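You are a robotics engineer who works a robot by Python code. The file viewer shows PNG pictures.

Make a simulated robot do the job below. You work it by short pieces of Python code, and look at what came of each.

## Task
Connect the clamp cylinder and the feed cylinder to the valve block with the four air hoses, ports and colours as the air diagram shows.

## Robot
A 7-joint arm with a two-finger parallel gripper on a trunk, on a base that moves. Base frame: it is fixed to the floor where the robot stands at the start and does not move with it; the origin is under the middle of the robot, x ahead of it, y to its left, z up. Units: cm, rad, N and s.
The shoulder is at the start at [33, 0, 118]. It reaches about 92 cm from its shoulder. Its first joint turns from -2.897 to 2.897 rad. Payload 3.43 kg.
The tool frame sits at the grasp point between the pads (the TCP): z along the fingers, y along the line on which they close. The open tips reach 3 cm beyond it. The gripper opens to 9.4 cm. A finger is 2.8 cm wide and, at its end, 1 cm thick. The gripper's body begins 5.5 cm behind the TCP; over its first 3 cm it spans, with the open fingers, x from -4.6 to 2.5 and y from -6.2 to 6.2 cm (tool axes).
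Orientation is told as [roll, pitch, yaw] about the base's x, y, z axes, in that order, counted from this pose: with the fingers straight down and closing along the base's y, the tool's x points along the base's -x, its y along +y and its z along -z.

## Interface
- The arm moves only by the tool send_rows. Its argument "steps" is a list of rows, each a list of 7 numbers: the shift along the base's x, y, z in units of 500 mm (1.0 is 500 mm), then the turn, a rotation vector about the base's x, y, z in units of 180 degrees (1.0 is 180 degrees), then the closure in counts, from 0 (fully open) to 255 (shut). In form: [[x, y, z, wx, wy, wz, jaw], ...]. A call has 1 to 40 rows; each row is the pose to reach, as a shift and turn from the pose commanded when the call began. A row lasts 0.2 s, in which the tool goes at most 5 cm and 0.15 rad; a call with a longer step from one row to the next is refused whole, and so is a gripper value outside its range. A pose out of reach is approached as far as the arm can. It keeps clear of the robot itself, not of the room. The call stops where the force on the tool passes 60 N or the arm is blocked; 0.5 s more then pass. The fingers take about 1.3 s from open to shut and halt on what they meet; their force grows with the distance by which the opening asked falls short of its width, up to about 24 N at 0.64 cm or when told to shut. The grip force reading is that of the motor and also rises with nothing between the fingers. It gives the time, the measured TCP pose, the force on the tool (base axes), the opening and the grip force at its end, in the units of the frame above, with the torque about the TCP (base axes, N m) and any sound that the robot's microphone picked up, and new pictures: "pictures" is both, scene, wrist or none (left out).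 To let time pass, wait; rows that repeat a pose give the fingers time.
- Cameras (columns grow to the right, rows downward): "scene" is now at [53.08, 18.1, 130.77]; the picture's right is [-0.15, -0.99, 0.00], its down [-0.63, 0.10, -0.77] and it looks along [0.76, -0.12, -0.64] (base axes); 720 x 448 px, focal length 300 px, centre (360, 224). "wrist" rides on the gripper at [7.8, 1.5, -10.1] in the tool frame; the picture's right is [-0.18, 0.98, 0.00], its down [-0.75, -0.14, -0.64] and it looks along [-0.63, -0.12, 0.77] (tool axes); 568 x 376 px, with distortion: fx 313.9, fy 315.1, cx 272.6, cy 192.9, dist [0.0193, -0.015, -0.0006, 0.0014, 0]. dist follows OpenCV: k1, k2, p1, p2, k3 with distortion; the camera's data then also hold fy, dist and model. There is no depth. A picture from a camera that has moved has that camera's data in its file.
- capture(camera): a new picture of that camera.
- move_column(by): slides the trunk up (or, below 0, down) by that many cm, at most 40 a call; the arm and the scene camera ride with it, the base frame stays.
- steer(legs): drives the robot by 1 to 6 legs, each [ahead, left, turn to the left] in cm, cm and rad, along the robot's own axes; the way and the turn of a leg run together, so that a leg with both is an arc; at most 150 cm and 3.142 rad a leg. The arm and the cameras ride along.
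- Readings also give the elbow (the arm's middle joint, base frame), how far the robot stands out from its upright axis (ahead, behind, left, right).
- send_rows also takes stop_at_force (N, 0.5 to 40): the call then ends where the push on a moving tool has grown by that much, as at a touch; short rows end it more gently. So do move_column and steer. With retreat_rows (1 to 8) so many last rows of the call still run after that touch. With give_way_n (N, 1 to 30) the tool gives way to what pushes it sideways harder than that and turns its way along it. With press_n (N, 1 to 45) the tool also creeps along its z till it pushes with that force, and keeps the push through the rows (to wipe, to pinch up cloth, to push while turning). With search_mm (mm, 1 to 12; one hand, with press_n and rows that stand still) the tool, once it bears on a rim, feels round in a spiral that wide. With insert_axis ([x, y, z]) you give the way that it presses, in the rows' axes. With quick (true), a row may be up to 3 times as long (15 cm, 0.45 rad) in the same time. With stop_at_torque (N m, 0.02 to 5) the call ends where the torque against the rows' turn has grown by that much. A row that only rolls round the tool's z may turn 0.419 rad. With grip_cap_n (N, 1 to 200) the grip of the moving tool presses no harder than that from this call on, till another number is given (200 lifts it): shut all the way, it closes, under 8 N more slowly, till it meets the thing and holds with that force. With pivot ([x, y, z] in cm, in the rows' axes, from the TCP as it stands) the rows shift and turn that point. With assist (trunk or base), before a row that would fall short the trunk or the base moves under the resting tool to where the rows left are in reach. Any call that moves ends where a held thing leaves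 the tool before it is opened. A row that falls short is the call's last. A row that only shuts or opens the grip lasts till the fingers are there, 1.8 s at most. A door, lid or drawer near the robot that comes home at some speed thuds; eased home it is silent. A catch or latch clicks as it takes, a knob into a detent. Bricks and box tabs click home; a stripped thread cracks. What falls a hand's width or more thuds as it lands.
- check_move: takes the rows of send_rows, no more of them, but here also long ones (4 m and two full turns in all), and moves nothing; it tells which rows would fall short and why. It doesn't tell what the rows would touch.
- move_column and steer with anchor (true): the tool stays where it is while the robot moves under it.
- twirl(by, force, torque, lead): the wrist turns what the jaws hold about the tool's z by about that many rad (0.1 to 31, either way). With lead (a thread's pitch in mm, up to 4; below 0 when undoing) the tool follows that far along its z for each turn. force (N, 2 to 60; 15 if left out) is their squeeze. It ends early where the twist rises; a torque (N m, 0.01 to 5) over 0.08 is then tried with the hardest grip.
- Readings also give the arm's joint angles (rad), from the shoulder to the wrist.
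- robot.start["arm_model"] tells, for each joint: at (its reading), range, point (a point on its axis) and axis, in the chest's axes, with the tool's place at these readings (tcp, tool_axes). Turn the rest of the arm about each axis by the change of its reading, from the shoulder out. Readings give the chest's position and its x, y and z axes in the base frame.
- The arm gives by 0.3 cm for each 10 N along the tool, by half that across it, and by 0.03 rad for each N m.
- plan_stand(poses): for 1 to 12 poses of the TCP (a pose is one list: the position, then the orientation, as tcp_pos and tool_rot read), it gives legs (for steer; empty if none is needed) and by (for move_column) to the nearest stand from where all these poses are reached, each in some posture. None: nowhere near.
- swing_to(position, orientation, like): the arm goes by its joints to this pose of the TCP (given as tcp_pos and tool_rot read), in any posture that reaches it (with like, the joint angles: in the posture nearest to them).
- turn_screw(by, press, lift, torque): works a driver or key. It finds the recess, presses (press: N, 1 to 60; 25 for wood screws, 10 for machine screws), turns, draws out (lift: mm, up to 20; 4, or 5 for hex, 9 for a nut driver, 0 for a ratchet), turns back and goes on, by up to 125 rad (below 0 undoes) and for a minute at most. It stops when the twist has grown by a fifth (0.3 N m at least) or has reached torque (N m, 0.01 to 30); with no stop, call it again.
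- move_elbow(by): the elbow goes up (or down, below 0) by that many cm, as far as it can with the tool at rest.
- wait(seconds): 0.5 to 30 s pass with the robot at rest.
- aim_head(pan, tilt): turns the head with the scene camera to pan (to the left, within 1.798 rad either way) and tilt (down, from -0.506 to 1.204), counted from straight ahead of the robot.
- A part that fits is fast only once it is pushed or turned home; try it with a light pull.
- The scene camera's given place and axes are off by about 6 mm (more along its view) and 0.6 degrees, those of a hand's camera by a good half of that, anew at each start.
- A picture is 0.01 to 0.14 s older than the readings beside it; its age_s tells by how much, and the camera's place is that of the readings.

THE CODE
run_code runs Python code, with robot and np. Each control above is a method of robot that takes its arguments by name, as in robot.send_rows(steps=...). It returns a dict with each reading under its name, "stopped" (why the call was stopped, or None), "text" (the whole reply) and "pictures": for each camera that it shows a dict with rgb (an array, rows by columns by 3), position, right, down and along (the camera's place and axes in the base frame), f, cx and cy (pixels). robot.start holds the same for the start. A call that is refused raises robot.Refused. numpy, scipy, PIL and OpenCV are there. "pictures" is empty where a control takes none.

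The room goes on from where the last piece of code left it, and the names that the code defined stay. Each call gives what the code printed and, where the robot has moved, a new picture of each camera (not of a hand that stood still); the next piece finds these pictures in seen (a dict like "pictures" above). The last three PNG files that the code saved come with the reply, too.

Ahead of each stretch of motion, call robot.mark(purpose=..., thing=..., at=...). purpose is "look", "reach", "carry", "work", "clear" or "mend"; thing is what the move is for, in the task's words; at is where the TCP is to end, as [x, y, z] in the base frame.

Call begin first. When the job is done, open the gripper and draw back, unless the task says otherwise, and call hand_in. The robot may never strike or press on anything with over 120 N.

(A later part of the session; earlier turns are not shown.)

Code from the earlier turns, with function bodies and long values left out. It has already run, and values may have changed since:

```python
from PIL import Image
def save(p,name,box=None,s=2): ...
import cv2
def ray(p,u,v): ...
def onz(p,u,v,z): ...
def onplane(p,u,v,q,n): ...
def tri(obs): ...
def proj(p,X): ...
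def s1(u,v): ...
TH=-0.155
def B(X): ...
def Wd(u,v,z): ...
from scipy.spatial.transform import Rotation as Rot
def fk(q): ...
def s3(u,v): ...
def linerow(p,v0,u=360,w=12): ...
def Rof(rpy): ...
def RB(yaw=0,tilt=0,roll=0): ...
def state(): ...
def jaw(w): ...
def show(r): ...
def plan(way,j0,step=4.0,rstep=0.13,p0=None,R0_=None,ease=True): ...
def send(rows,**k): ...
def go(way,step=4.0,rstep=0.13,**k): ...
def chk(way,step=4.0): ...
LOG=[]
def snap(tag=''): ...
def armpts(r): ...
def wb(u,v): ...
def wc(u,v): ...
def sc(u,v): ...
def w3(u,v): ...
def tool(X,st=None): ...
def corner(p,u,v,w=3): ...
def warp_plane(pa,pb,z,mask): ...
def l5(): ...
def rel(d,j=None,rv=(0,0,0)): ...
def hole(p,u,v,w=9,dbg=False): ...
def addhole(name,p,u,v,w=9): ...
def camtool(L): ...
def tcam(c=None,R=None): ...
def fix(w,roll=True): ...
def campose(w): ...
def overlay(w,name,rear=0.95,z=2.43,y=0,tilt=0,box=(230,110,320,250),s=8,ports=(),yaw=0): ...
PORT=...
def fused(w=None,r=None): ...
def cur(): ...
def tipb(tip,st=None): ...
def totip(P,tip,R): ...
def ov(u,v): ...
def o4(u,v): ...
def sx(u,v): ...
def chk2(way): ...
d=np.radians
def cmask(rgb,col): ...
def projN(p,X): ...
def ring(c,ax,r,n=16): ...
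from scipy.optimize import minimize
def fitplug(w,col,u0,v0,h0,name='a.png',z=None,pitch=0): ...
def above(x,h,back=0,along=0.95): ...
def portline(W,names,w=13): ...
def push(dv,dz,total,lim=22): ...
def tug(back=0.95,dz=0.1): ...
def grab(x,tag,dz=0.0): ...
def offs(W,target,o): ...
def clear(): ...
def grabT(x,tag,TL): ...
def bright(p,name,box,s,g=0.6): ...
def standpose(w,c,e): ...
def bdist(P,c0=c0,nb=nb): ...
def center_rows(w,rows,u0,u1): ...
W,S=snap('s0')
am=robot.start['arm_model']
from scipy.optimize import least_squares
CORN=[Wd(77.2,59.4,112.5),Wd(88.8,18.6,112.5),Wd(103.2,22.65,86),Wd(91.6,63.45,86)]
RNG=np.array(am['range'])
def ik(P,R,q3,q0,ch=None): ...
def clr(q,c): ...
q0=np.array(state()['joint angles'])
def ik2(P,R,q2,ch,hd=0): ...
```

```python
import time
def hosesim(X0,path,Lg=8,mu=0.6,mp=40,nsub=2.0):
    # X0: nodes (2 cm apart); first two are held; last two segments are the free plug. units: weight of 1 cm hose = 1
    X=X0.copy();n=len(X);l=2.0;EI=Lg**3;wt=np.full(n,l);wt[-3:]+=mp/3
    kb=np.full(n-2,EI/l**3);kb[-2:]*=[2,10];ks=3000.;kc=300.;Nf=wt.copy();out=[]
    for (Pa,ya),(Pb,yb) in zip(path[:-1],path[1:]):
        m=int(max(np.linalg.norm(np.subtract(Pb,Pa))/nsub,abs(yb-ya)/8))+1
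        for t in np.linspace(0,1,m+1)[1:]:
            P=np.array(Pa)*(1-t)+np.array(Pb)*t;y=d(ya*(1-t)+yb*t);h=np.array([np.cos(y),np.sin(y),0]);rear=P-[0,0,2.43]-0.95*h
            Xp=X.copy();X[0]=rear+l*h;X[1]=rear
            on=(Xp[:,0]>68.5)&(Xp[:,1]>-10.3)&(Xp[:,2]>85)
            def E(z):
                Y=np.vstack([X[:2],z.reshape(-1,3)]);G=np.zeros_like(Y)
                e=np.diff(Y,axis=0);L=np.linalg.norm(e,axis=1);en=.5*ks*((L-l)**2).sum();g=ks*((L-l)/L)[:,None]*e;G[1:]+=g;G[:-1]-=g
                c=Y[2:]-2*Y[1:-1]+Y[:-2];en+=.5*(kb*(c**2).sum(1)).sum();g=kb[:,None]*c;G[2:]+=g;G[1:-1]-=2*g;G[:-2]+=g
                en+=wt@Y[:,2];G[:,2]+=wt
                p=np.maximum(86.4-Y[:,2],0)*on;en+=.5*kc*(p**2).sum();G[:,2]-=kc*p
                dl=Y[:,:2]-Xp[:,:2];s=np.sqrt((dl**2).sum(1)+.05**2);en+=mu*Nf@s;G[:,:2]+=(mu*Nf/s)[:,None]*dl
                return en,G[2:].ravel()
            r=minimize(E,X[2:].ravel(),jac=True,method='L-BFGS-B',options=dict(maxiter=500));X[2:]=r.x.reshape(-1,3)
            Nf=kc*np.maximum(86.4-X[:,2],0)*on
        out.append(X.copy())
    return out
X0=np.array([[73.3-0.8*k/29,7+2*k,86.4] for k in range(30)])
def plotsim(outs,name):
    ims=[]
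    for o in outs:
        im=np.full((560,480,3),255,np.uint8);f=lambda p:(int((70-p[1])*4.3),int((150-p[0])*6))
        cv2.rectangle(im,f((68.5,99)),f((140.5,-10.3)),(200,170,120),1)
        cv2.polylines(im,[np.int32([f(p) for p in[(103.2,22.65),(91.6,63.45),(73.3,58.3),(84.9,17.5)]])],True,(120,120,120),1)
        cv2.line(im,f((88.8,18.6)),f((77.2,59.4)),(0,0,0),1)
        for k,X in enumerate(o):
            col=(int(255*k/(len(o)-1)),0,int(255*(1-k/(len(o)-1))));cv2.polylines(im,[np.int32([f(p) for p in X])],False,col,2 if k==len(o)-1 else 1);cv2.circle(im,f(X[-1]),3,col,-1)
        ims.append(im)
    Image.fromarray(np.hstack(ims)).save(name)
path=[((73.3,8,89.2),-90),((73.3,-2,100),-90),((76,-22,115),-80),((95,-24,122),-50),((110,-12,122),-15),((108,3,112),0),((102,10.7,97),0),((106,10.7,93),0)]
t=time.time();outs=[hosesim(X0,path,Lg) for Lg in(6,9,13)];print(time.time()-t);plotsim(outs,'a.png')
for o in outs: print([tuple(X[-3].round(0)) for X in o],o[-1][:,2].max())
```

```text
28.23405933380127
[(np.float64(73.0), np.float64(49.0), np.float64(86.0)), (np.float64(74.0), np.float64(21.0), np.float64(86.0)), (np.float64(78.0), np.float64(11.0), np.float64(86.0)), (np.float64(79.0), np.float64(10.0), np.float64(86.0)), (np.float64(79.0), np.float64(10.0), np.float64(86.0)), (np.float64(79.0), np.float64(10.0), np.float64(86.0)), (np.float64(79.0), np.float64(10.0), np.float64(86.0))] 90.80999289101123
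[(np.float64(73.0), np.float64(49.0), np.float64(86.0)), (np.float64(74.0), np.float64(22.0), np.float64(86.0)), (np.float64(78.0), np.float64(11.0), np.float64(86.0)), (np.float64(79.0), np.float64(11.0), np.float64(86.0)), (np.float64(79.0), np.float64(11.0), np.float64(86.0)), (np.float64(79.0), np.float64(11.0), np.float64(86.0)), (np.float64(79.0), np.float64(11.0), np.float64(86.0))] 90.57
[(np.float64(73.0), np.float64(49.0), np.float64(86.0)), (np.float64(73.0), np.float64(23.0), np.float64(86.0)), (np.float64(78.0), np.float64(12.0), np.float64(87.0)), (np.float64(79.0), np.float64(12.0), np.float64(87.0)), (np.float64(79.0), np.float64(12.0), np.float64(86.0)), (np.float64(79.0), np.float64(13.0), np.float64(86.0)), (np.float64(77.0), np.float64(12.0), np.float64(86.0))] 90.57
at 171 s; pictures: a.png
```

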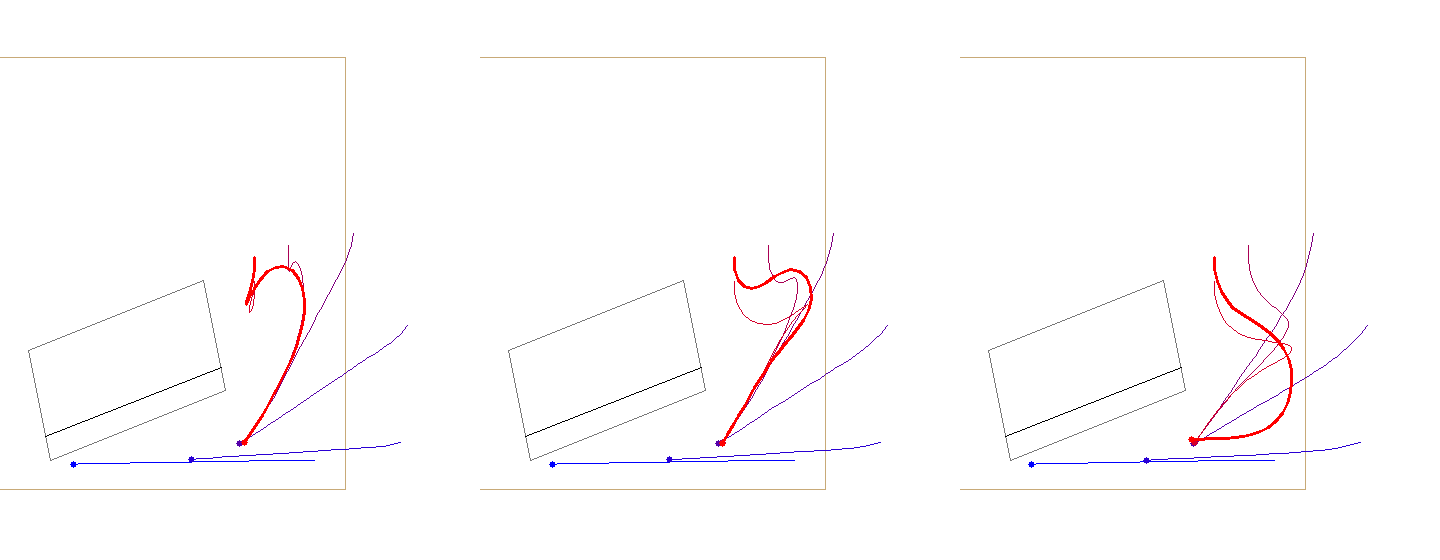

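```python
S0=robot.start['pictures']['scene']
path=[((73.3,8,89.2),-90),((73.3,-2,100),-90),((75,-26,118),-85),((88,-30,124),-55),((104,-14,120),-15),((106,3,110),0),((102,10.7,97),0),((106,10.7,93),0)]
outs=[hosesim(X0,path,Lg,nsub=3) for Lg in(6,9,13)];plotsim(outs,'a.png')
for o in outs: print([X[-3].round(0).tolist() for X in o],o[-1][:,2].max())
im=S0['rgb'].copy();im=cv2.resize(im,None,fx=2,fy=2,interpolation=cv2.INTER_CUBIC)
for P,y in path:
    p=proj(S0,Wd(*P));cv2.circle(im,(int(p[0]*2),int(p[1]*2)),5,(255,0,255),-1)
    p=proj(S0,Wd(P[0],P[1],86));cv2.circle(im,(int(p[0]*2),int(p[1]*2)),4,(0,255,0),-1)
Image.fromarray(im).save('b.png')
for P,y in path:
    for q2 in (1.1,1.4):
        q,cst,c=ik2(P,RB(d(y)),q2,(80.6,28.2,141));print('  ',P,y,np.round(q,2),round(cst,4),*clr(q,c))
```

```text
[[73.0, 49.0, 86.0], [74.0, 16.0, 86.0], [76.0, 5.0, 86.0], [77.0, 5.0, 86.0], [77.0, 5.0, 86.0], [77.0, 5.0, 86.0], [77.0, 5.0, 86.0]] 90.57
[[73.0, 49.0, 86.0], [74.0, 16.0, 86.0], [76.0, 5.0, 86.0], [77.0, 5.0, 86.0], [77.0, 5.0, 86.0], [77.0, 5.0, 86.0], [77.0, 5.0, 86.0]] 90.57
[[73.0, 49.0, 86.0], [73.0, 17.0, 87.0], [76.0, 7.0, 87.0], [76.0, 7.0, 86.0], [76.0, 7.0, 86.0], [76.0, 7.0, 86.0], [76.0, 7.0, 86.0]] 90.57
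   (73.3, 8, 89.2) -90 [ 0.65  1.1   2.31  2.09 -0.76 -1.27 -1.49] 0.0 [104.   7. 122.] {'upper': 18.2, 'fore': 14.9, 'wrist': 19.0, 'hand': 19.0}
   (73.3, 8, 89.2) -90 [ 1.11  1.4   2.51  2.08 -0.83 -0.92 -1.98] 0.0 [ 94.  -5. 132.] {'upper': 25.0, 'fore': 22.0, 'wrist': 19.0, 'hand': 19.0}
   (73.3, -2, 100) -90 [ 0.61  1.1   1.89  2.08 -1.01 -1.55 -1.21] 0.0 [105.   7. 123.] {'upper': 19.1, 'fore': 20.5, 'wrist': 27.0, 'hand': 25.8}
   (73.3, -2, 100) -90 [ 0.78  1.4   2.07  2.07 -1.16 -1.23 -1.4 ] 0.0 [104.   0. 133.] {'upper': 25.1, 'fore': 26.8, 'wrist': 27.0, 'hand': 25.8}
   (75, -26, 118) -85 [ 1.03  1.1   0.97  1.43 -0.96 -2.01 -0.69] 0.0001 [ 95.  -3. 126.] {'upper': 21.5, 'fore': 26.0, 'wrist': 53.2, 'hand': 48.0}
   (75, -26, 118) -85 [ 0.94  1.4   1.42  1.39 -1.37 -1.69 -0.83] 0.0 [ 99.  -4. 135.] {'upper': 26.4, 'fore': 33.5, 'wrist': 53.4, 'hand': 48.1}
   (88, -30, 124) -55 [ 0.89  1.1   0.72  1.39 -0.84 -2.01 -0.87] 0.0171 [100.  -0. 127.] {'upper': 21.6, 'fore': 26.1, 'wrist': 55.0, 'hand': 50.6}
   (88, -30, 124) -55 [ 0.84  1.4   1.18  1.19 -1.25 -1.86 -0.99] 0.0 [103.  -2. 136.] {'upper': 26.7, 'fore': 34.0, 'wrist': 58.2, 'hand': 51.7}
   (104, -14, 120) -15 [ 0.26  1.1   1.07  1.71 -1.12 -2.01 -1.48] 0.0025 [112.  16. 126.] {'upper': 22.3, 'fore': 27.2, 'wrist': 44.7, 'hand': 38.1}
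   (104, -14, 120) -15 [ 0.22  1.4   1.41  1.65 -1.41 -1.75 -1.59] 0.0 [116.  17. 135.] {'upper': 27.1, 'fore': 35.2, 'wrist': 45.6, 'hand': 38.5}
   (106, 3, 110) 0 [-0.31  1.1   1.55  2.07 -1.16 -1.81 -1.7 ] 0.0 [113.  35. 124.] {'upper': 23.1, 'fore': 28.2, 'wrist': 29.4, 'hand': 23.3}
   (106, 3, 110) 0 [-0.27  1.4   1.76  2.05 -1.33 -1.49 -1.82] 0.0 [117.  34. 134.] {'upper': 27.0, 'fore': 32.1, 'wrist': 29.4, 'hand': 23.3}
   (102, 10.7, 97) 0 [-0.57  1.1   2.02  2.12 -0.94 -1.48 -1.7 ] 0.0 [110.  43. 123.] {'upper': 22.2, 'fore': 20.5, 'wrist': 16.2, 'hand': 12.1}
   (102, 10.7, 97) 0 [-0.33  1.4   2.19  2.11 -1.07 -1.15 -1.95] 0.0 [116.  37. 133.] {'upper': 26.6, 'fore': 22.1, 'wrist': 16.2, 'hand': 12.1}
   (106, 10.7, 93) 0 [-0.56  1.1   2.05  1.95 -0.94 -1.36 -1.58] 0.0 [110.  42. 123.] {'upper': 22.1, 'fore': 21.8, 'wrist': 17.9, 'hand': 13.6}
   (106, 10.7, 93) 0 [-0.3   1.4   2.26  1.93 -1.1  -1.01 -1.83] 0.0 [116.  36. 132.] {'upper': 26.5, 'fore': 23.7, 'wrist': 17.9, 'hand': 13.6}
at 171 s; pictures: a.png, b.png
```

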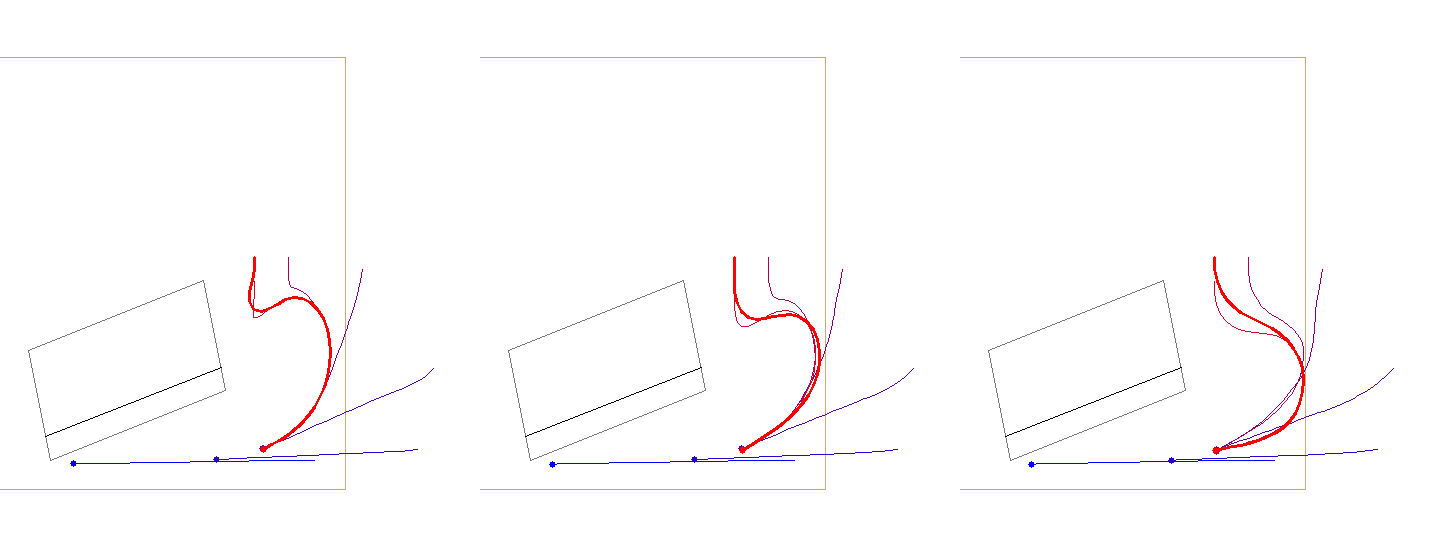

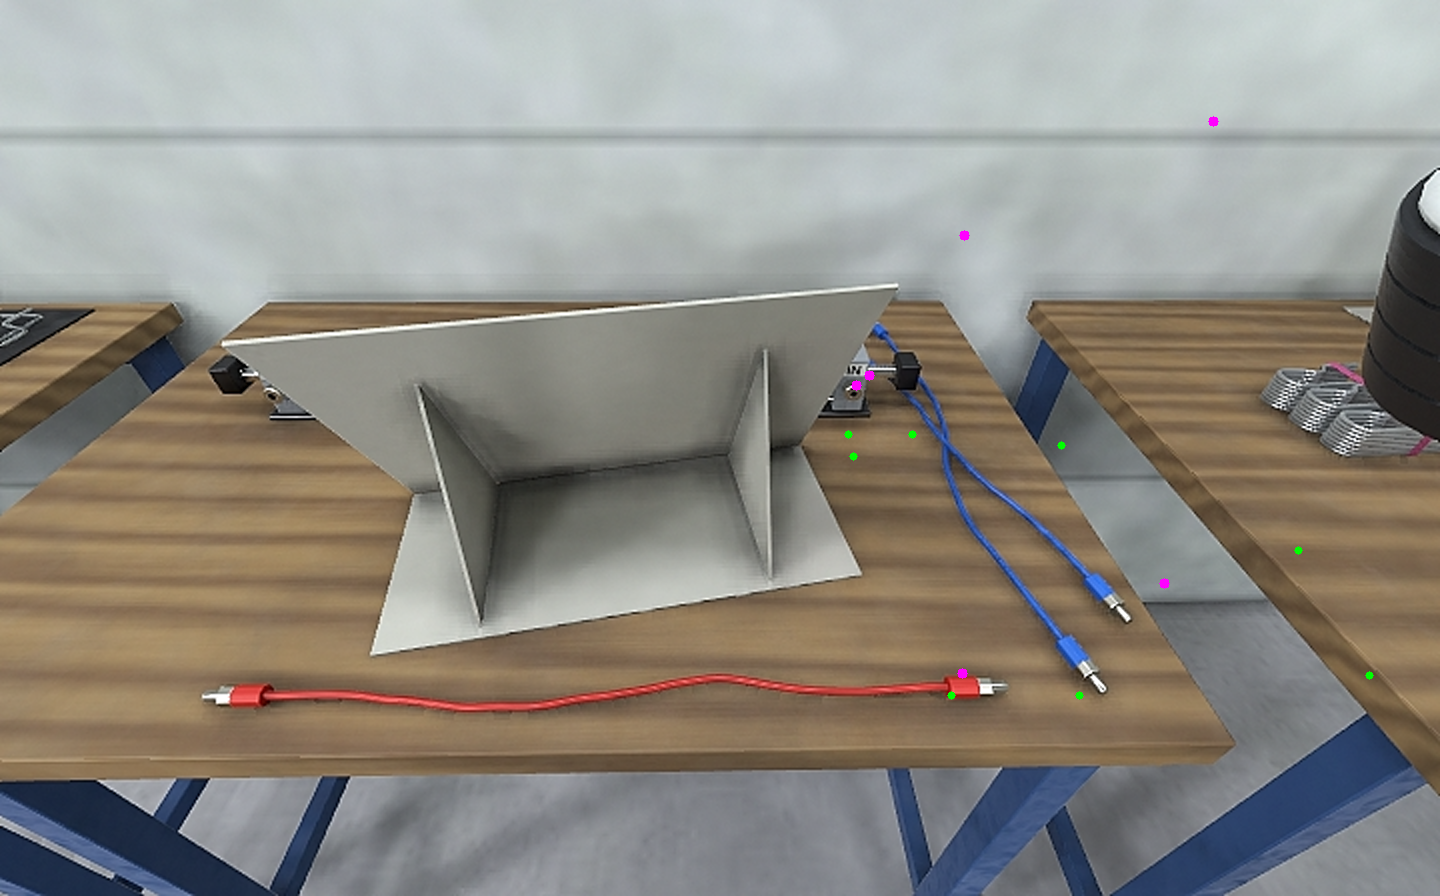

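```python
x=fitplug(W,'r',73.3,9,d(-90))
robot.mark(purpose='reach',thing='red air hose, plug for feed IN',at=list(Wd(*above(x,0))))
way=[((86,1,114),RB(d(-90)),jaw(3.4)),((x[0]+0.3,x[1]-1.5,101),RB(d(-90)),jaw(3.4))]
chk(way);chk2([(above(x,0),RB(d(-90)),jaw(3.4))])
r=go(way);print(clear());W,S=snap('R1 right far')
```

```text
plug rear [74.56  9.23] heading deg -89.1
9 rows: every row is in reach
every row is in reach
stop: None | tcp(b) [ 75.04   7.62 101.09] rot [0.002, -0.004, -1.571] F(b) [-0.59 -0.09  0.4 ] T [ 0.03  0.03 -0.01] w 3.44 gf 0.1
   q [0.428, 1.058, 2.037, 2.377, -0.894, -1.656, -1.332] elbow [107.52  12.27 121.32] chest [ 80.71  28.28 140.98] t 172.9
   > joints allow a turn about the tool's z of: [5.236, -2.094]
{'upper': 18.4, 'fore': 15.3, 'wrist': 19.9, 'hand': 17.6}
at 173 s; pictures: scene, wrist, a.png
```

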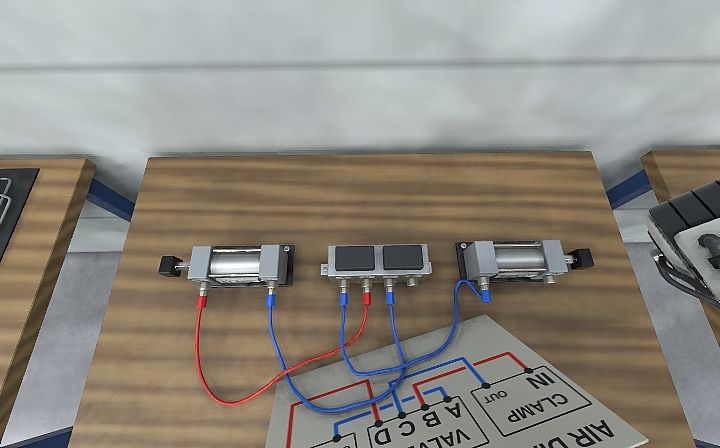

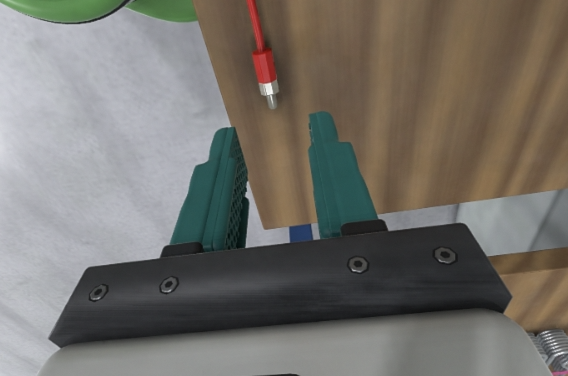

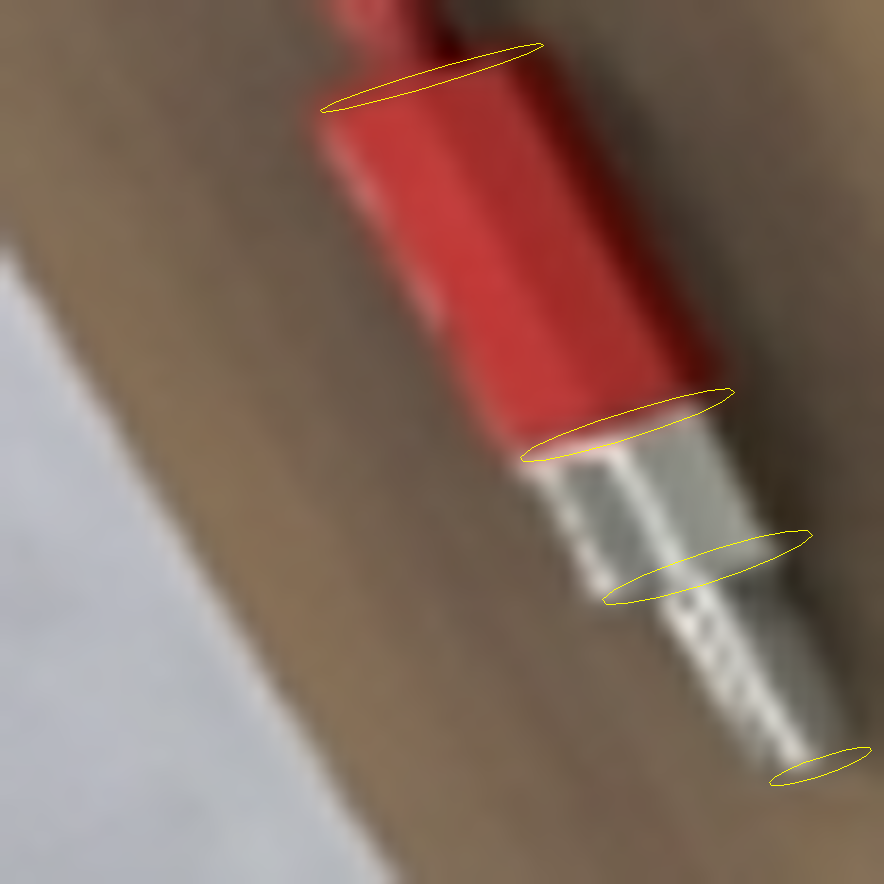

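```python
Sclear=S
x=fitplug(W,'r',x[0],x[1],x[2],name='b.png')
r=go([(above(x,3.5,0.8),RB(x[2]),jaw(3.4))],step=3);print(clear());W,S=snap('R1 right pre')
x=fitplug(W,'r',x[0],x[1],x[2])
```

```text
plug rear [74.41  9.03] heading deg -90.6
stop: None | tcp(b) [74.14  8.76 92.46] rot [0.002, 0.005, -1.581] F(b) [ 0.21 -0.07  0.1 ] T [ 0.03  0.   -0.05] w 3.44 gf 0.0
   q [0.407, 0.981, 2.234, 2.21, -0.723, -1.496, -1.285] elbow [106.59  13.53 118.55] chest [ 80.72  28.29 140.96] t 174.0
   > joints allow a turn about the tool's z of: [5.061, -2.443]
{'upper': 16.2, 'fore': 11.2, 'wrist': 17.7, 'hand': 17.7}
plug rear [74.32  9.  ] heading deg -90.2
at 174 s; pictures: scene, wrist, b.png, a.png
```

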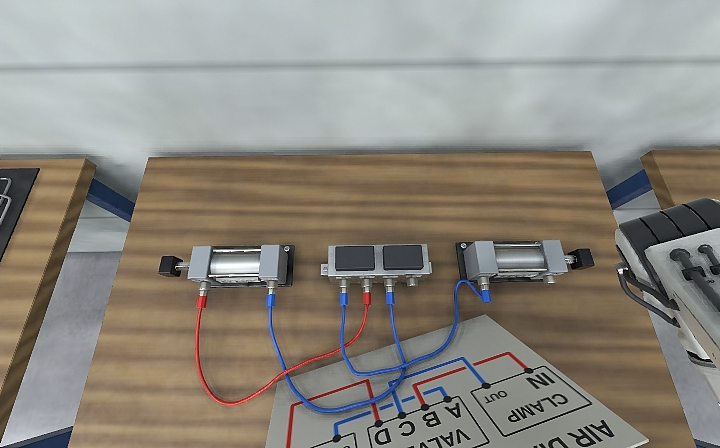

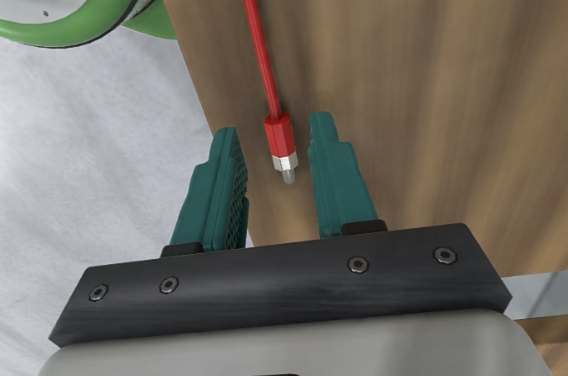

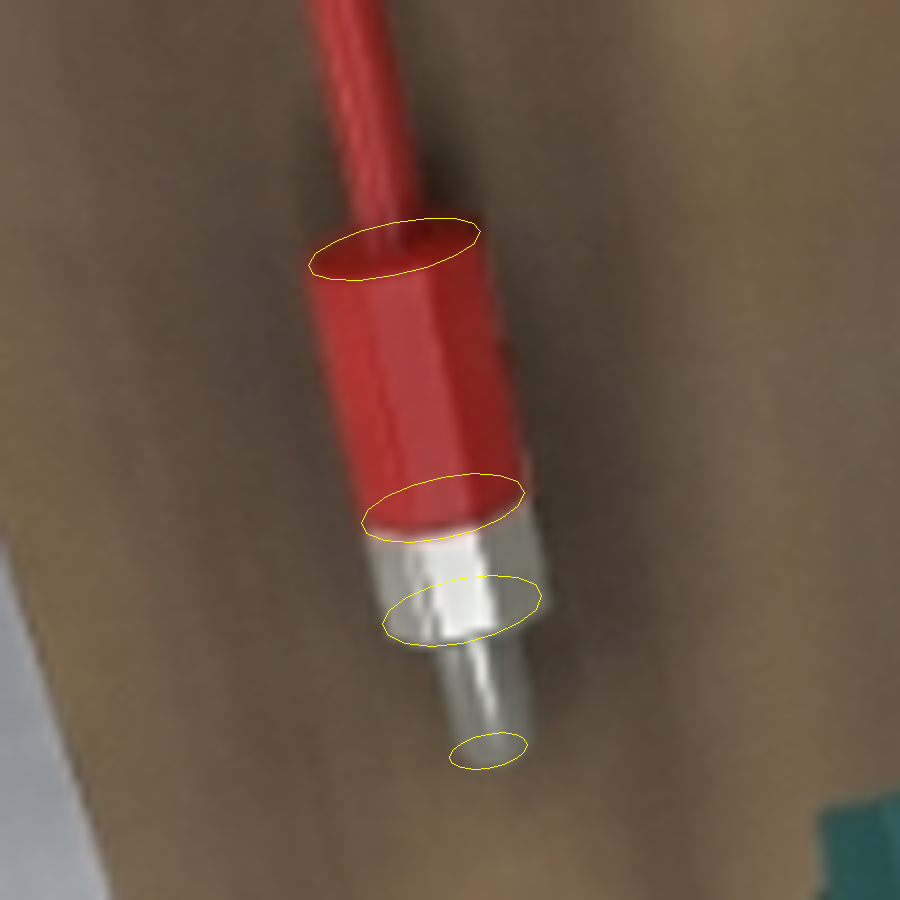

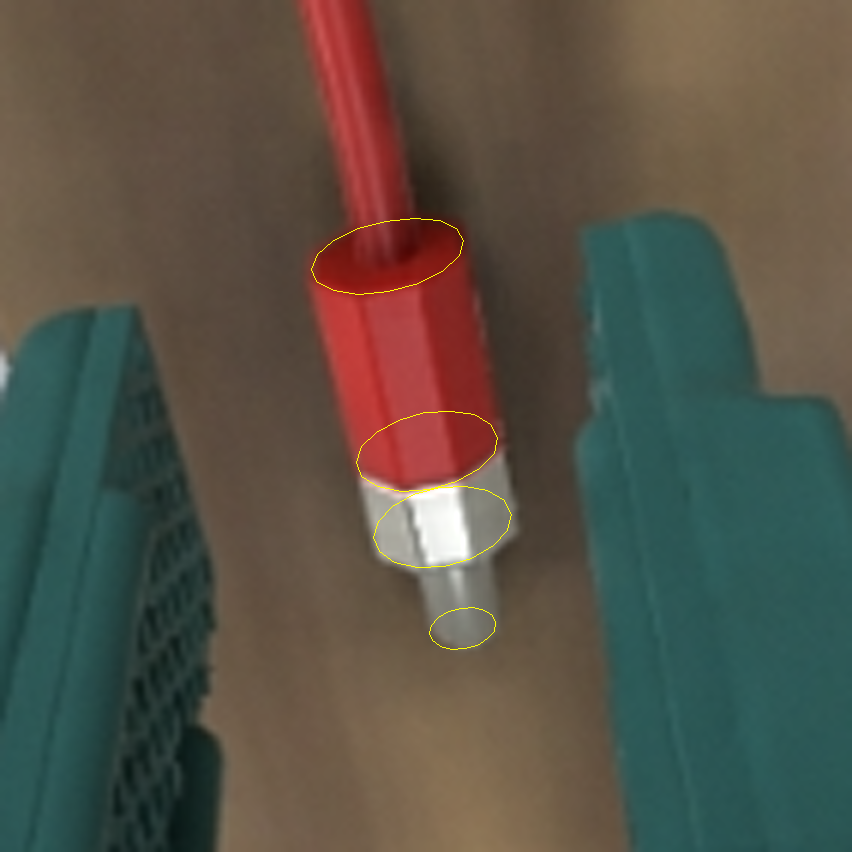

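```python
x[0]+=0.02;x[2]=d(-89.8)
W,S,zg=grab(x,'R1 right');print(clear())
```

```text
stop: None | tcp(b) [74.31  7.99 89.01] rot [-0.006, -0.001, -1.573] F(b) [-0.33  0.15  0.  ] T [ 0.02  0.01 -0.01] w 2.95 gf 0.2
   q [0.401, 0.958, 2.274, 2.11, -0.686, -1.405, -1.253] elbow [105.71  14.41 117.44] chest [ 80.71  28.29 140.98] t 176.0
   > joints allow a turn about the tool's z of: [5.061, -2.443]
stop: None | tcp(b) [74.41  8.03 89.16] rot [-0.006, -0.003, -1.573] F(b) [ 0.05 -0.3   0.8 ] T [ 0.03  0.02 -0.01] w 1.38 gf 24.2
   q [0.401, 0.96, 2.274, 2.112, -0.686, -1.405, -1.253] elbow [105.71  14.41 117.44] chest [ 80.71  28.29 140.98] t 177.0
   > mean force: [0.08, -0.42, 0.35]
   > joints allow a turn about the tool's z of: [5.061, -2.443]
plug z in tool 2.3798086237094407
{'upper': 15.6, 'fore': 10.8, 'wrist': 18.0, 'hand': 18.0}
at 177 s; pictures: scene, wrist, a.png
```

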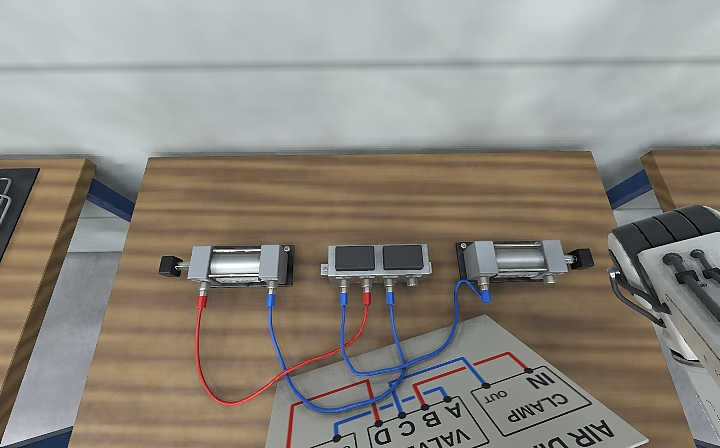

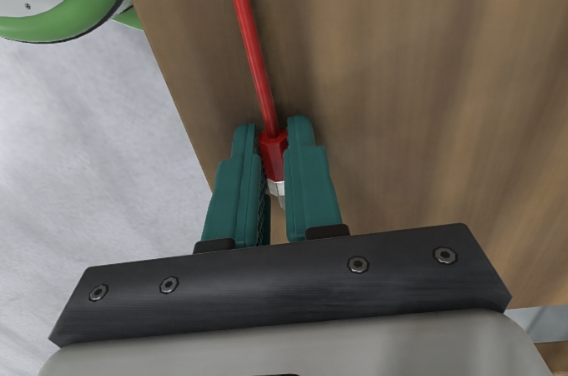

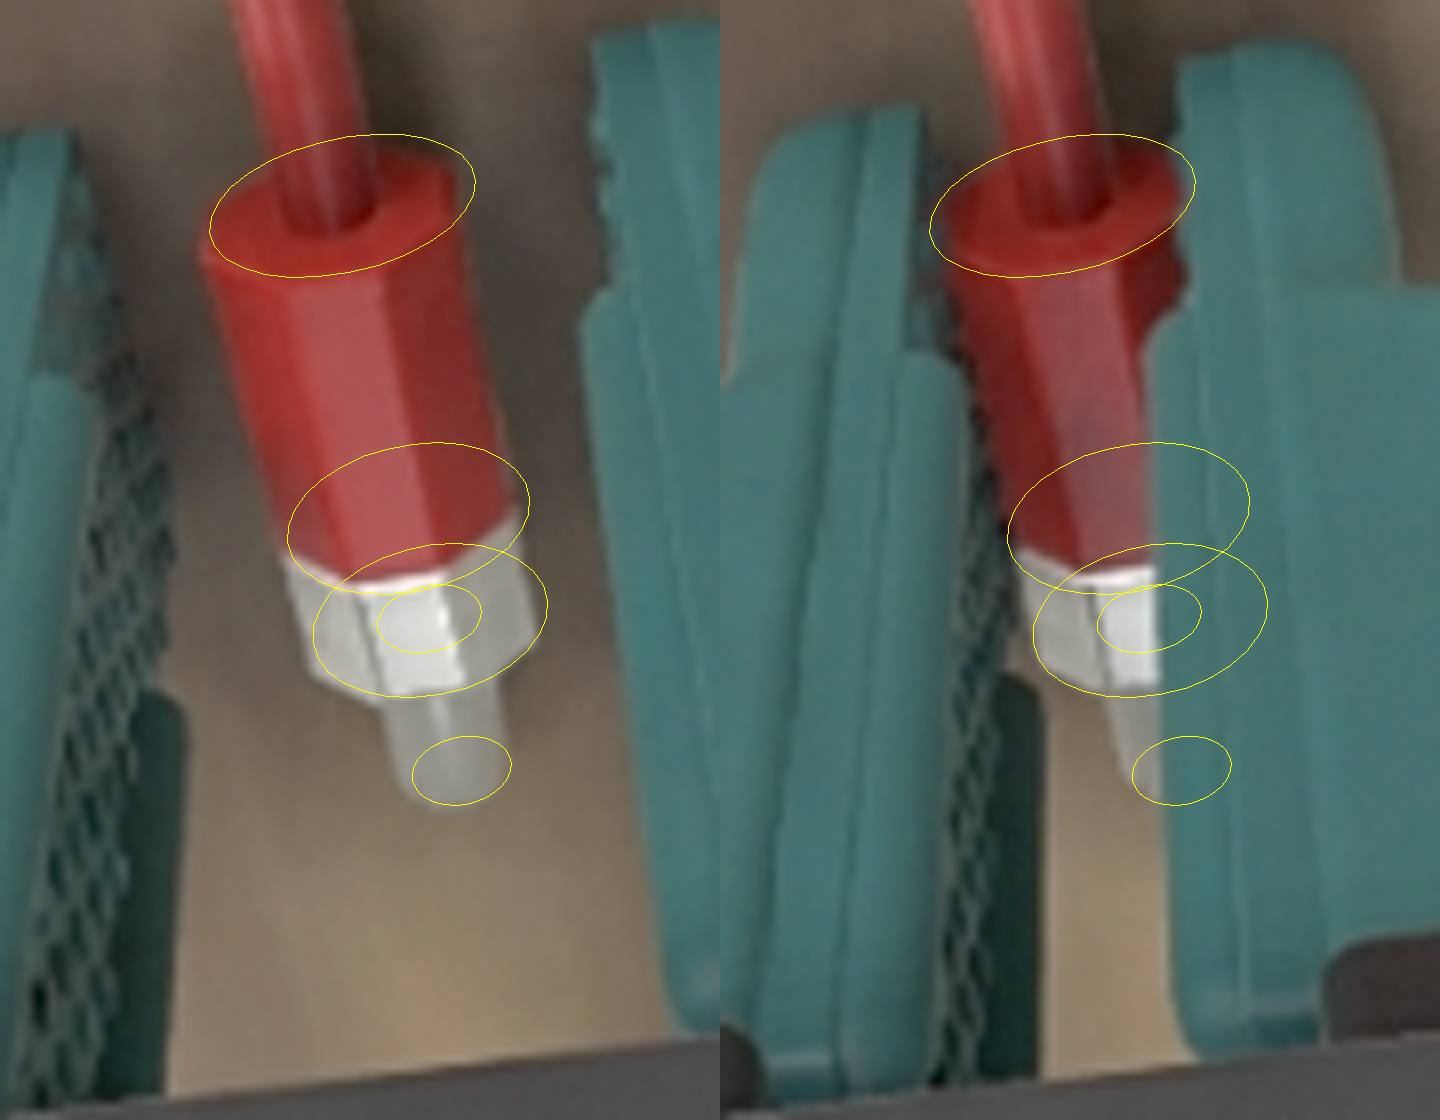

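```python
TIP=(-3.56,-0.02,2.42)
robot.mark(purpose='carry',thing='red air hose, plug for feed IN',at=list(Wd(104,10.7,93)))
r=go([((74.0,6.5,92),RB(d(-90)),255),((73,-2,96),RB(d(-90)),255)],step=1.5,stop_at_force=2.0)
W,S=snap('R1 pull1')
print(np.abs(S['rgb'][300:448,260:600].astype(int)-LOG[-2]['S']['rgb'][300:448,260:600]).mean())
```

```text
stop: None | tcp(b) [72.91 -2.04 95.92] rot [0.004, 0.002, -1.572] F(b) [-0.15  0.28  0.1 ] T [-0.01 -0.   -0.03] w 1.4 gf 23.7
   q [0.579, 0.998, 1.922, 2.012, -0.909, -1.545, -1.141] elbow [104.28   8.26 119.65] chest [ 80.71  28.29 140.95] t 182.6
   > joints allow a turn about the tool's z of: [4.712, -2.443]
21.59578033916269
at 183 s; pictures: scene, wrist
```

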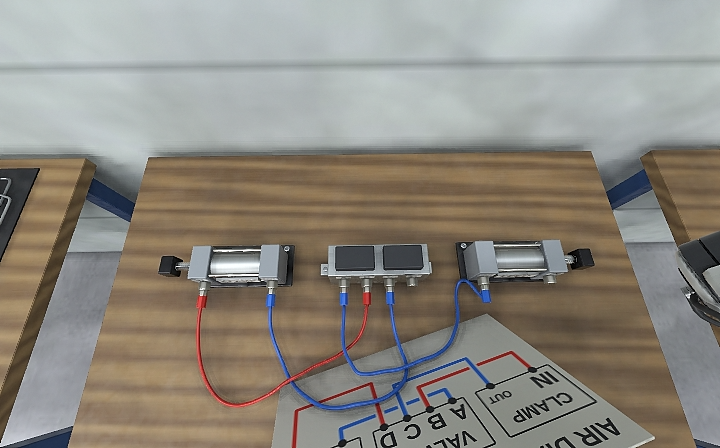

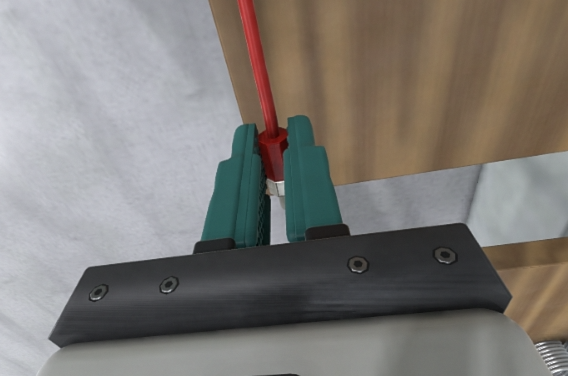

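```python
Sa=LOG[-2]['S'];box=(250,290,680,448)
a=cv2.resize(Sa['rgb'][box[1]:box[3],box[0]:box[2]],None,fx=3.3,fy=3.3,interpolation=cv2.INTER_CUBIC);b=cv2.resize(S['rgb'][box[1]:box[3],box[0]:box[2]],None,fx=3.3,fy=3.3,interpolation=cv2.INTER_CUBIC)
Image.fromarray(np.vstack([a,b])).save('a.png')
print(B(Sa['position']),B(S['position']));print(r['text'])
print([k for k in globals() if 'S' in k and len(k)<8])
```

```text
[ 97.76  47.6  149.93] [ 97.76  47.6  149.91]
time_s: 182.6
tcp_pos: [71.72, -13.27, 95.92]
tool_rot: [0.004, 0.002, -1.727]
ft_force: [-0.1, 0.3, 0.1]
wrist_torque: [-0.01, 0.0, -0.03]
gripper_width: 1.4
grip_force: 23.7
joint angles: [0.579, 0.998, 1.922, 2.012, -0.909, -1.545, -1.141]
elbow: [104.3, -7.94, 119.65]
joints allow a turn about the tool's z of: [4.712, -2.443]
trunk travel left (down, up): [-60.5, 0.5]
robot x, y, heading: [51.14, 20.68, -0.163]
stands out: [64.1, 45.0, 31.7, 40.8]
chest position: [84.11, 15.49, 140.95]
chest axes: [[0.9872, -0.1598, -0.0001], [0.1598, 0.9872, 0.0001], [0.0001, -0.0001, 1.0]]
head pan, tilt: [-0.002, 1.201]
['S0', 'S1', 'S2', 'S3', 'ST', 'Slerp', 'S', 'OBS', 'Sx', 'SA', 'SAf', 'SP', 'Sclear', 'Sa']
at 183 s; pictures: a.png
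```

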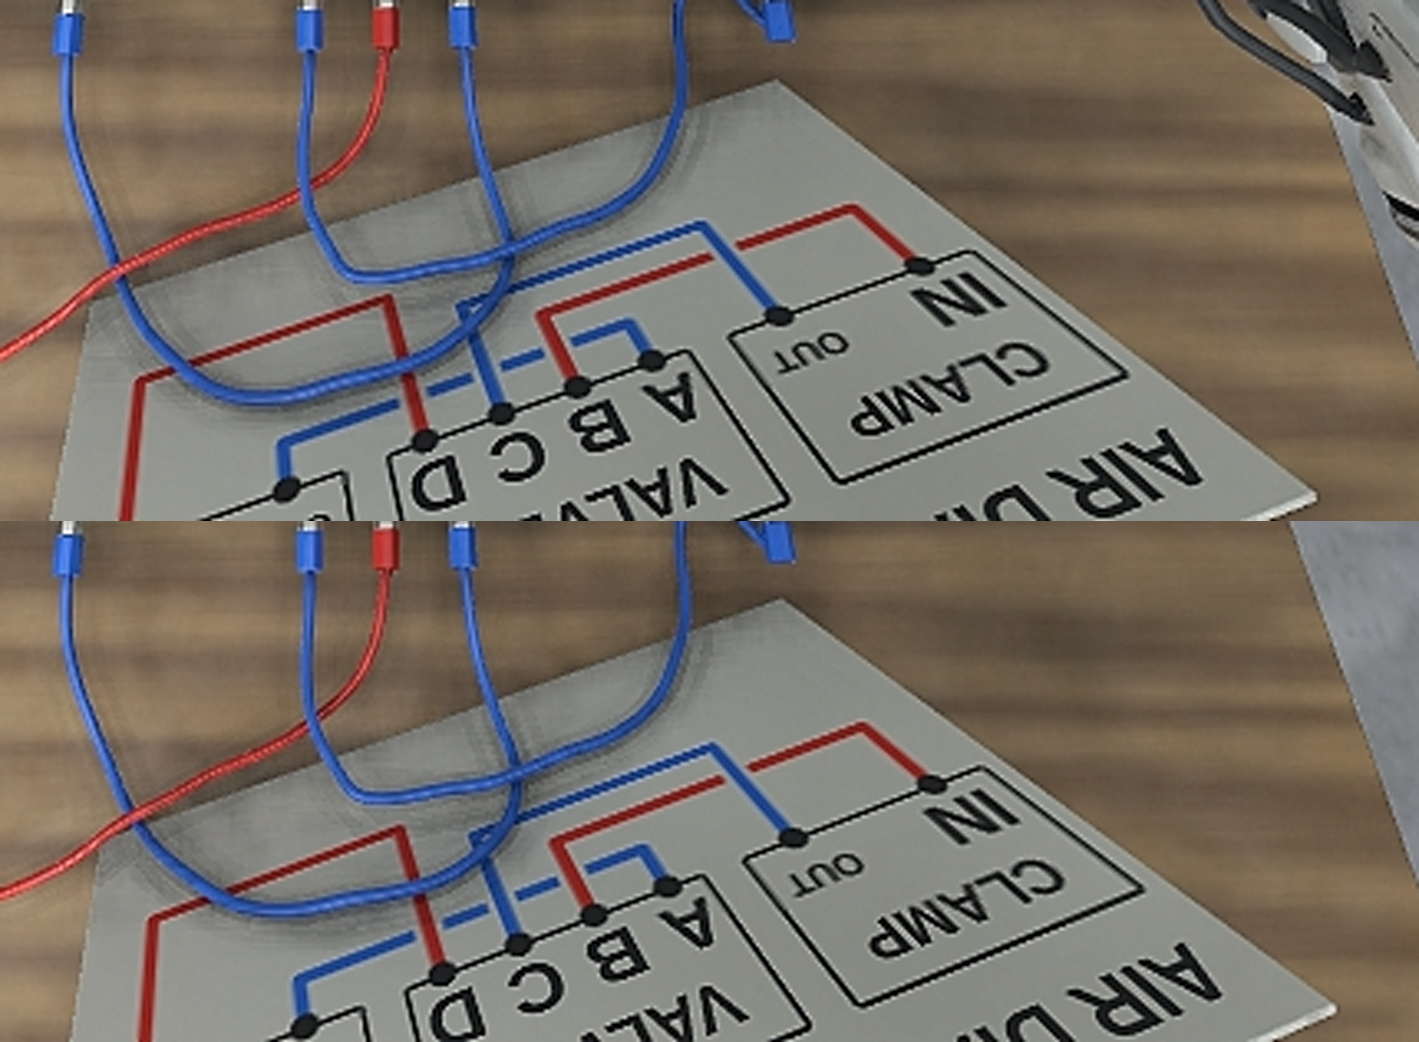

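```python
for nm,Sq,pts in [('before',Sa,[(778,79),(88,298),(1316,495)]),('after',S,[(782,598-521),(101,829-521),(1336,1009-521)])]:
    px=[(box[0]+(p[0]+.5)/3.3-.5,box[1]+(p[1]+.5)/3.3-.5) for p in pts]
    a=B(onz(Sq,*px[0],86.1));b=B(onz(Sq,*px[1],86.1));c=B(onz(Sq,*px[2],112.5));dd=b-a
    print(nm,a,b,c,np.linalg.norm(dd),np.degrees(np.arctan2(-dd[0],dd[1])))
for n in PORT:
    print(n,proj(S,Wd(*PORT[n])))
way=[((74,-14,107),RB(d(-88)),255),((76,-26,118),RB(d(-82)),255),((89,-29,123),RB(d(-55)),255),((104,-14,120),RB(d(-18)),255),((106,0,111),RB(d(-3)),255),((102.5,9.5,100),RB(0.006),255)]
chk(way,step=3.2)
```

```text
before [102.7   21.93  86.1 ] [90.89 63.54 86.1 ] [ 87.87  17.5  112.5 ] 43.2499613418208 15.84727072762048
after [102.81  21.68  86.1 ] [90.37 62.75 86.1 ] [ 88.06  16.83 112.5 ] 42.90894815377487 16.85470073914789
A [343.54 286.54]
B [365.95 286.28]
C [388.34 286.01]
D [410.72 285.75]
fOUT [480.4  284.78]
fIN [546.29 283.89]
cOUT [272.93 288.24]
cIN [206.28 289.23]
33 rows: every row is in reach
at 183 s; pictures: scene, wrist
```

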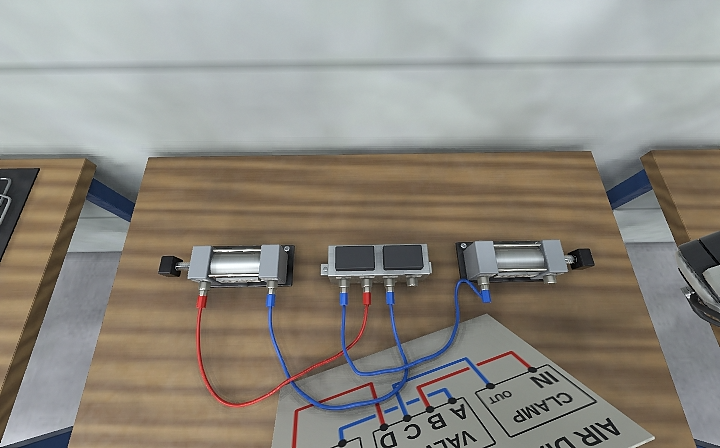

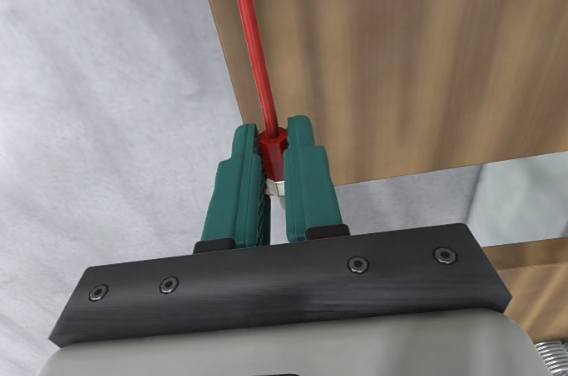

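```python
def bshift(Sa,Sb):
    f=lambda s:cv2.cvtColor(s['rgb'][345:445,440:620],cv2.COLOR_RGB2GRAY).astype(np.float32)
    return np.round(cv2.phaseCorrelate(f(Sa),f(Sb))[0],2)
Sb=S
r=go(way[:1],step=3.0);W,S=snap('R1 pull2');sh=bshift(Sb,S);print('board shift px',sh)
if np.abs(sh).max()<1.5:
    r=go(way[1:4],step=3.2);W,S=snap('R1 pull3');print('board shift px',bshift(Sb,S))
```

```text
stop: None | tcp(b) [ 74.05 -13.95 106.96] rot [0.0, 0.003, -1.537] F(b) [ 1.02 -0.04  0.1 ] T [-0.06 -0.04 -0.03] w 1.4 gf 23.8
   q [0.752, 1.161, 1.578, 1.798, -1.171, -1.656, -1.002] elbow [102.43   2.5  126.21] chest [ 80.76  28.25 141.01] t 184.3
   > joints allow a turn about the tool's z of: [4.014, -2.094]
board shift px [-0.32 -0.07]
stop: None | tcp(b) [103.82 -14.09 119.89] rot [-0.005, -0.004, -0.306] F(b) [-0.67  0.4  -0.2 ] T [ 0.02 -0.02  0.02] w 1.38 gf 23.8
   q [0.22, 1.426, 1.422, 1.658, -1.431, -1.724, -1.552] elbow [115.59  16.27 135.76] chest [ 80.66  28.27 140.51] t 188.5
   > joints allow a turn about the tool's z of: [4.538, -1.396]
board shift px [1.52 0.54]
at 189 s; pictures: scene, wrist
```

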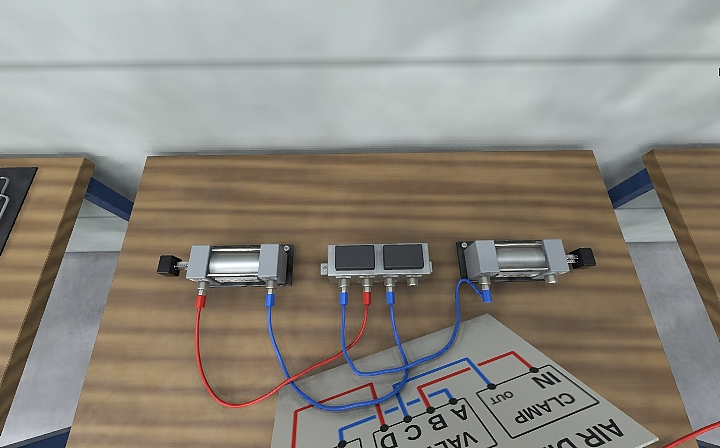

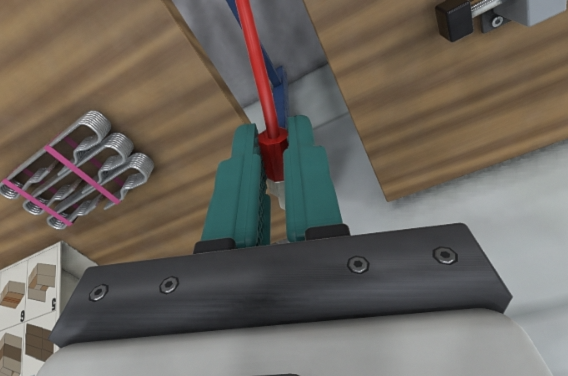

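```python
R0p=RB(0.006)
PORT['fIN']=(108.05,10.75,90.52)
r=go([((106,0,111),RB(d(-3)),255),((103,9,100.5),R0p,255),((102.3,10.7,96),R0p,255)],step=3.2);print(clear())
W,S=snap('fIN far')
overlay(W,'a.png',rear=0.97,z=TIP[2],ports=[PORT['fIN']],box=(230,110,330,260),s=7)
```

```text
stop: None | tcp(b) [102.28  10.67  95.89] rot [-0.001, 0.004, 0.005] F(b) [-0.12 -0.52 -0.4 ] T [-0.01 -0.01 -0.01] w 1.38 gf 23.8
   q [-0.557, 1.101, 2.04, 2.096, -0.934, -1.449, -1.703] elbow [109.73  42.17 122.72] chest [ 80.6   28.28 140.98] t 191.6
   > joints allow a turn about the tool's z of: [5.236, -2.094]
{'upper': 22.1, 'fore': 20.4, 'wrist': 16.0, 'hand': 12.0}
at 192 s; pictures: scene, wrist, a.png
```

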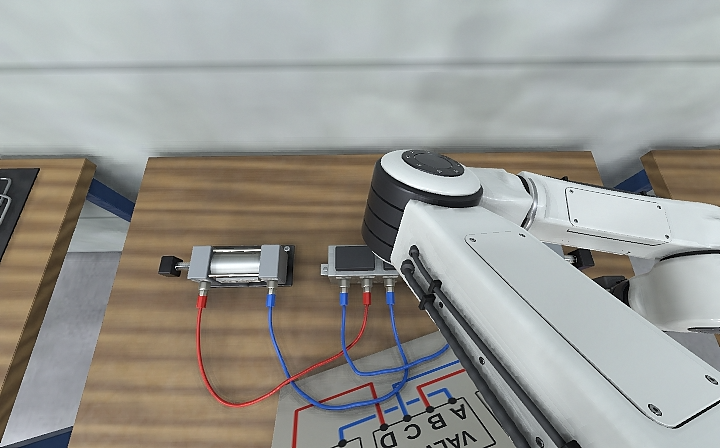

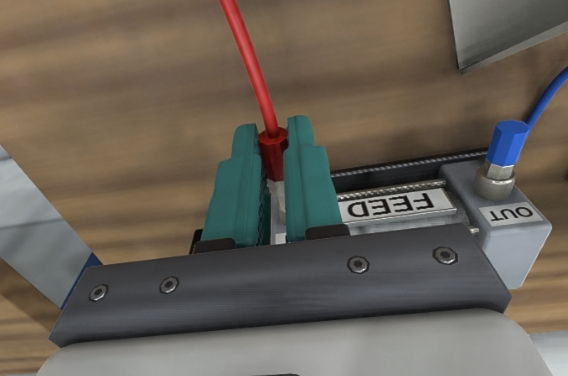

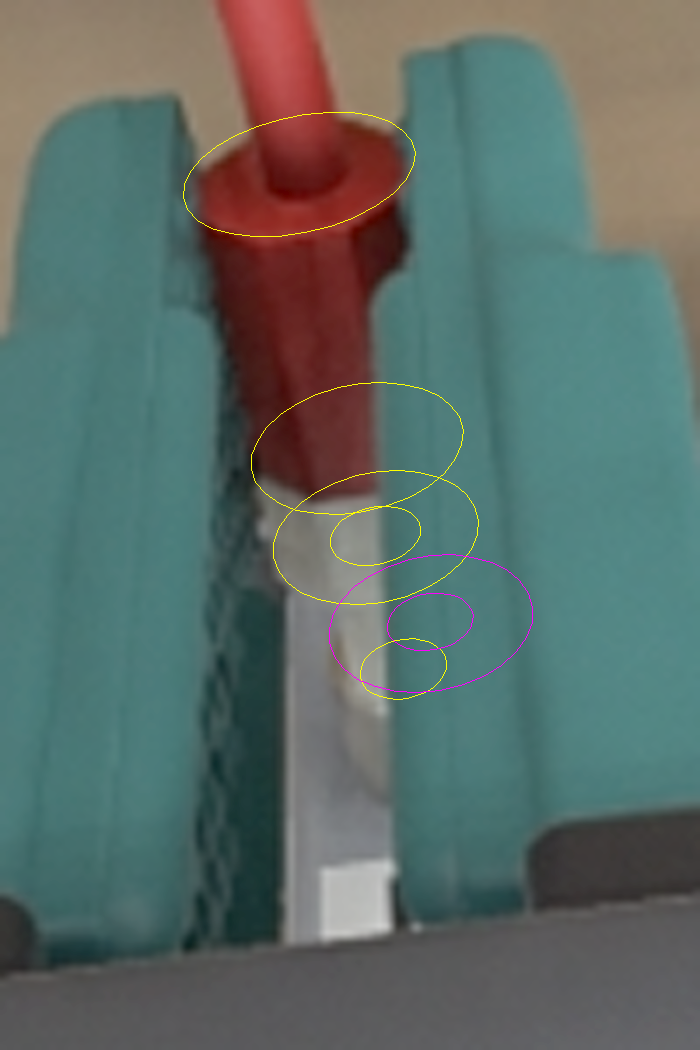

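```python
def portcrop(w,P,hw=26,s=9,rings=((0,.42),(0,1.0),(1.7,1.0))):
    c=proj(fix(w),Wd(*P));x0,y0=int(c[0]-hw),int(c[1]-hw)
    im=np.array(Image.fromarray(w['rgb']).crop((x0,y0,x0+2*hw,y0+2*hw)));im=cv2.resize(np.clip(255*(im/255.)**.7,0,255).astype(np.uint8),None,fx=s,fy=s,interpolation=cv2.INTER_CUBIC)
    for du,r_ in rings:
        Q=np.array([(proj(fix(w),Wd(P[0]+du,P[1]+r_*np.cos(k),P[2]+r_*np.sin(k)))+.5-[x0,y0])*s for k in np.linspace(0,6.283,30)]);cv2.polylines(im,[np.int32(Q)],True,(255,0,255),1)
    return im
PORT['fOUT']=(108.0,23.75,90.52)
top=[portcrop(LOG[i]['W'],PORT['fIN']) for i in(44,48,49)]
bot=[portcrop(LOG[i]['W'],PORT['fOUT']) for i in(48,49)]+[portcrop(W,PORT['fOUT'])]
Image.fromarray(np.vstack([np.hstack(top),np.hstack(bot)])).save('a.png')
for i in (49,50,51,52): print(LOG[i]['tag'],B(LOG[i]['r']['tcp_pos']),B(campose(LOG[i]['W'])[0]))
print(tipb(TIP),tipb(TIP,campose(W)))
```

```text
fOUT align [103.93  23.73  92.74] [103.92  23.7   92.96]
fOUT push [105.58  23.67  92.89] [105.72  23.7   93.03]
fOUT push2 [106.16  23.74  92.96] [106.09  23.7   93.13]
fOUT open [106.11  23.72  92.92] [105.94  23.63  93.13]
[105.83  10.68  93.55] [105.82  10.7   93.63]
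at 194 s; pictures: a.png
```

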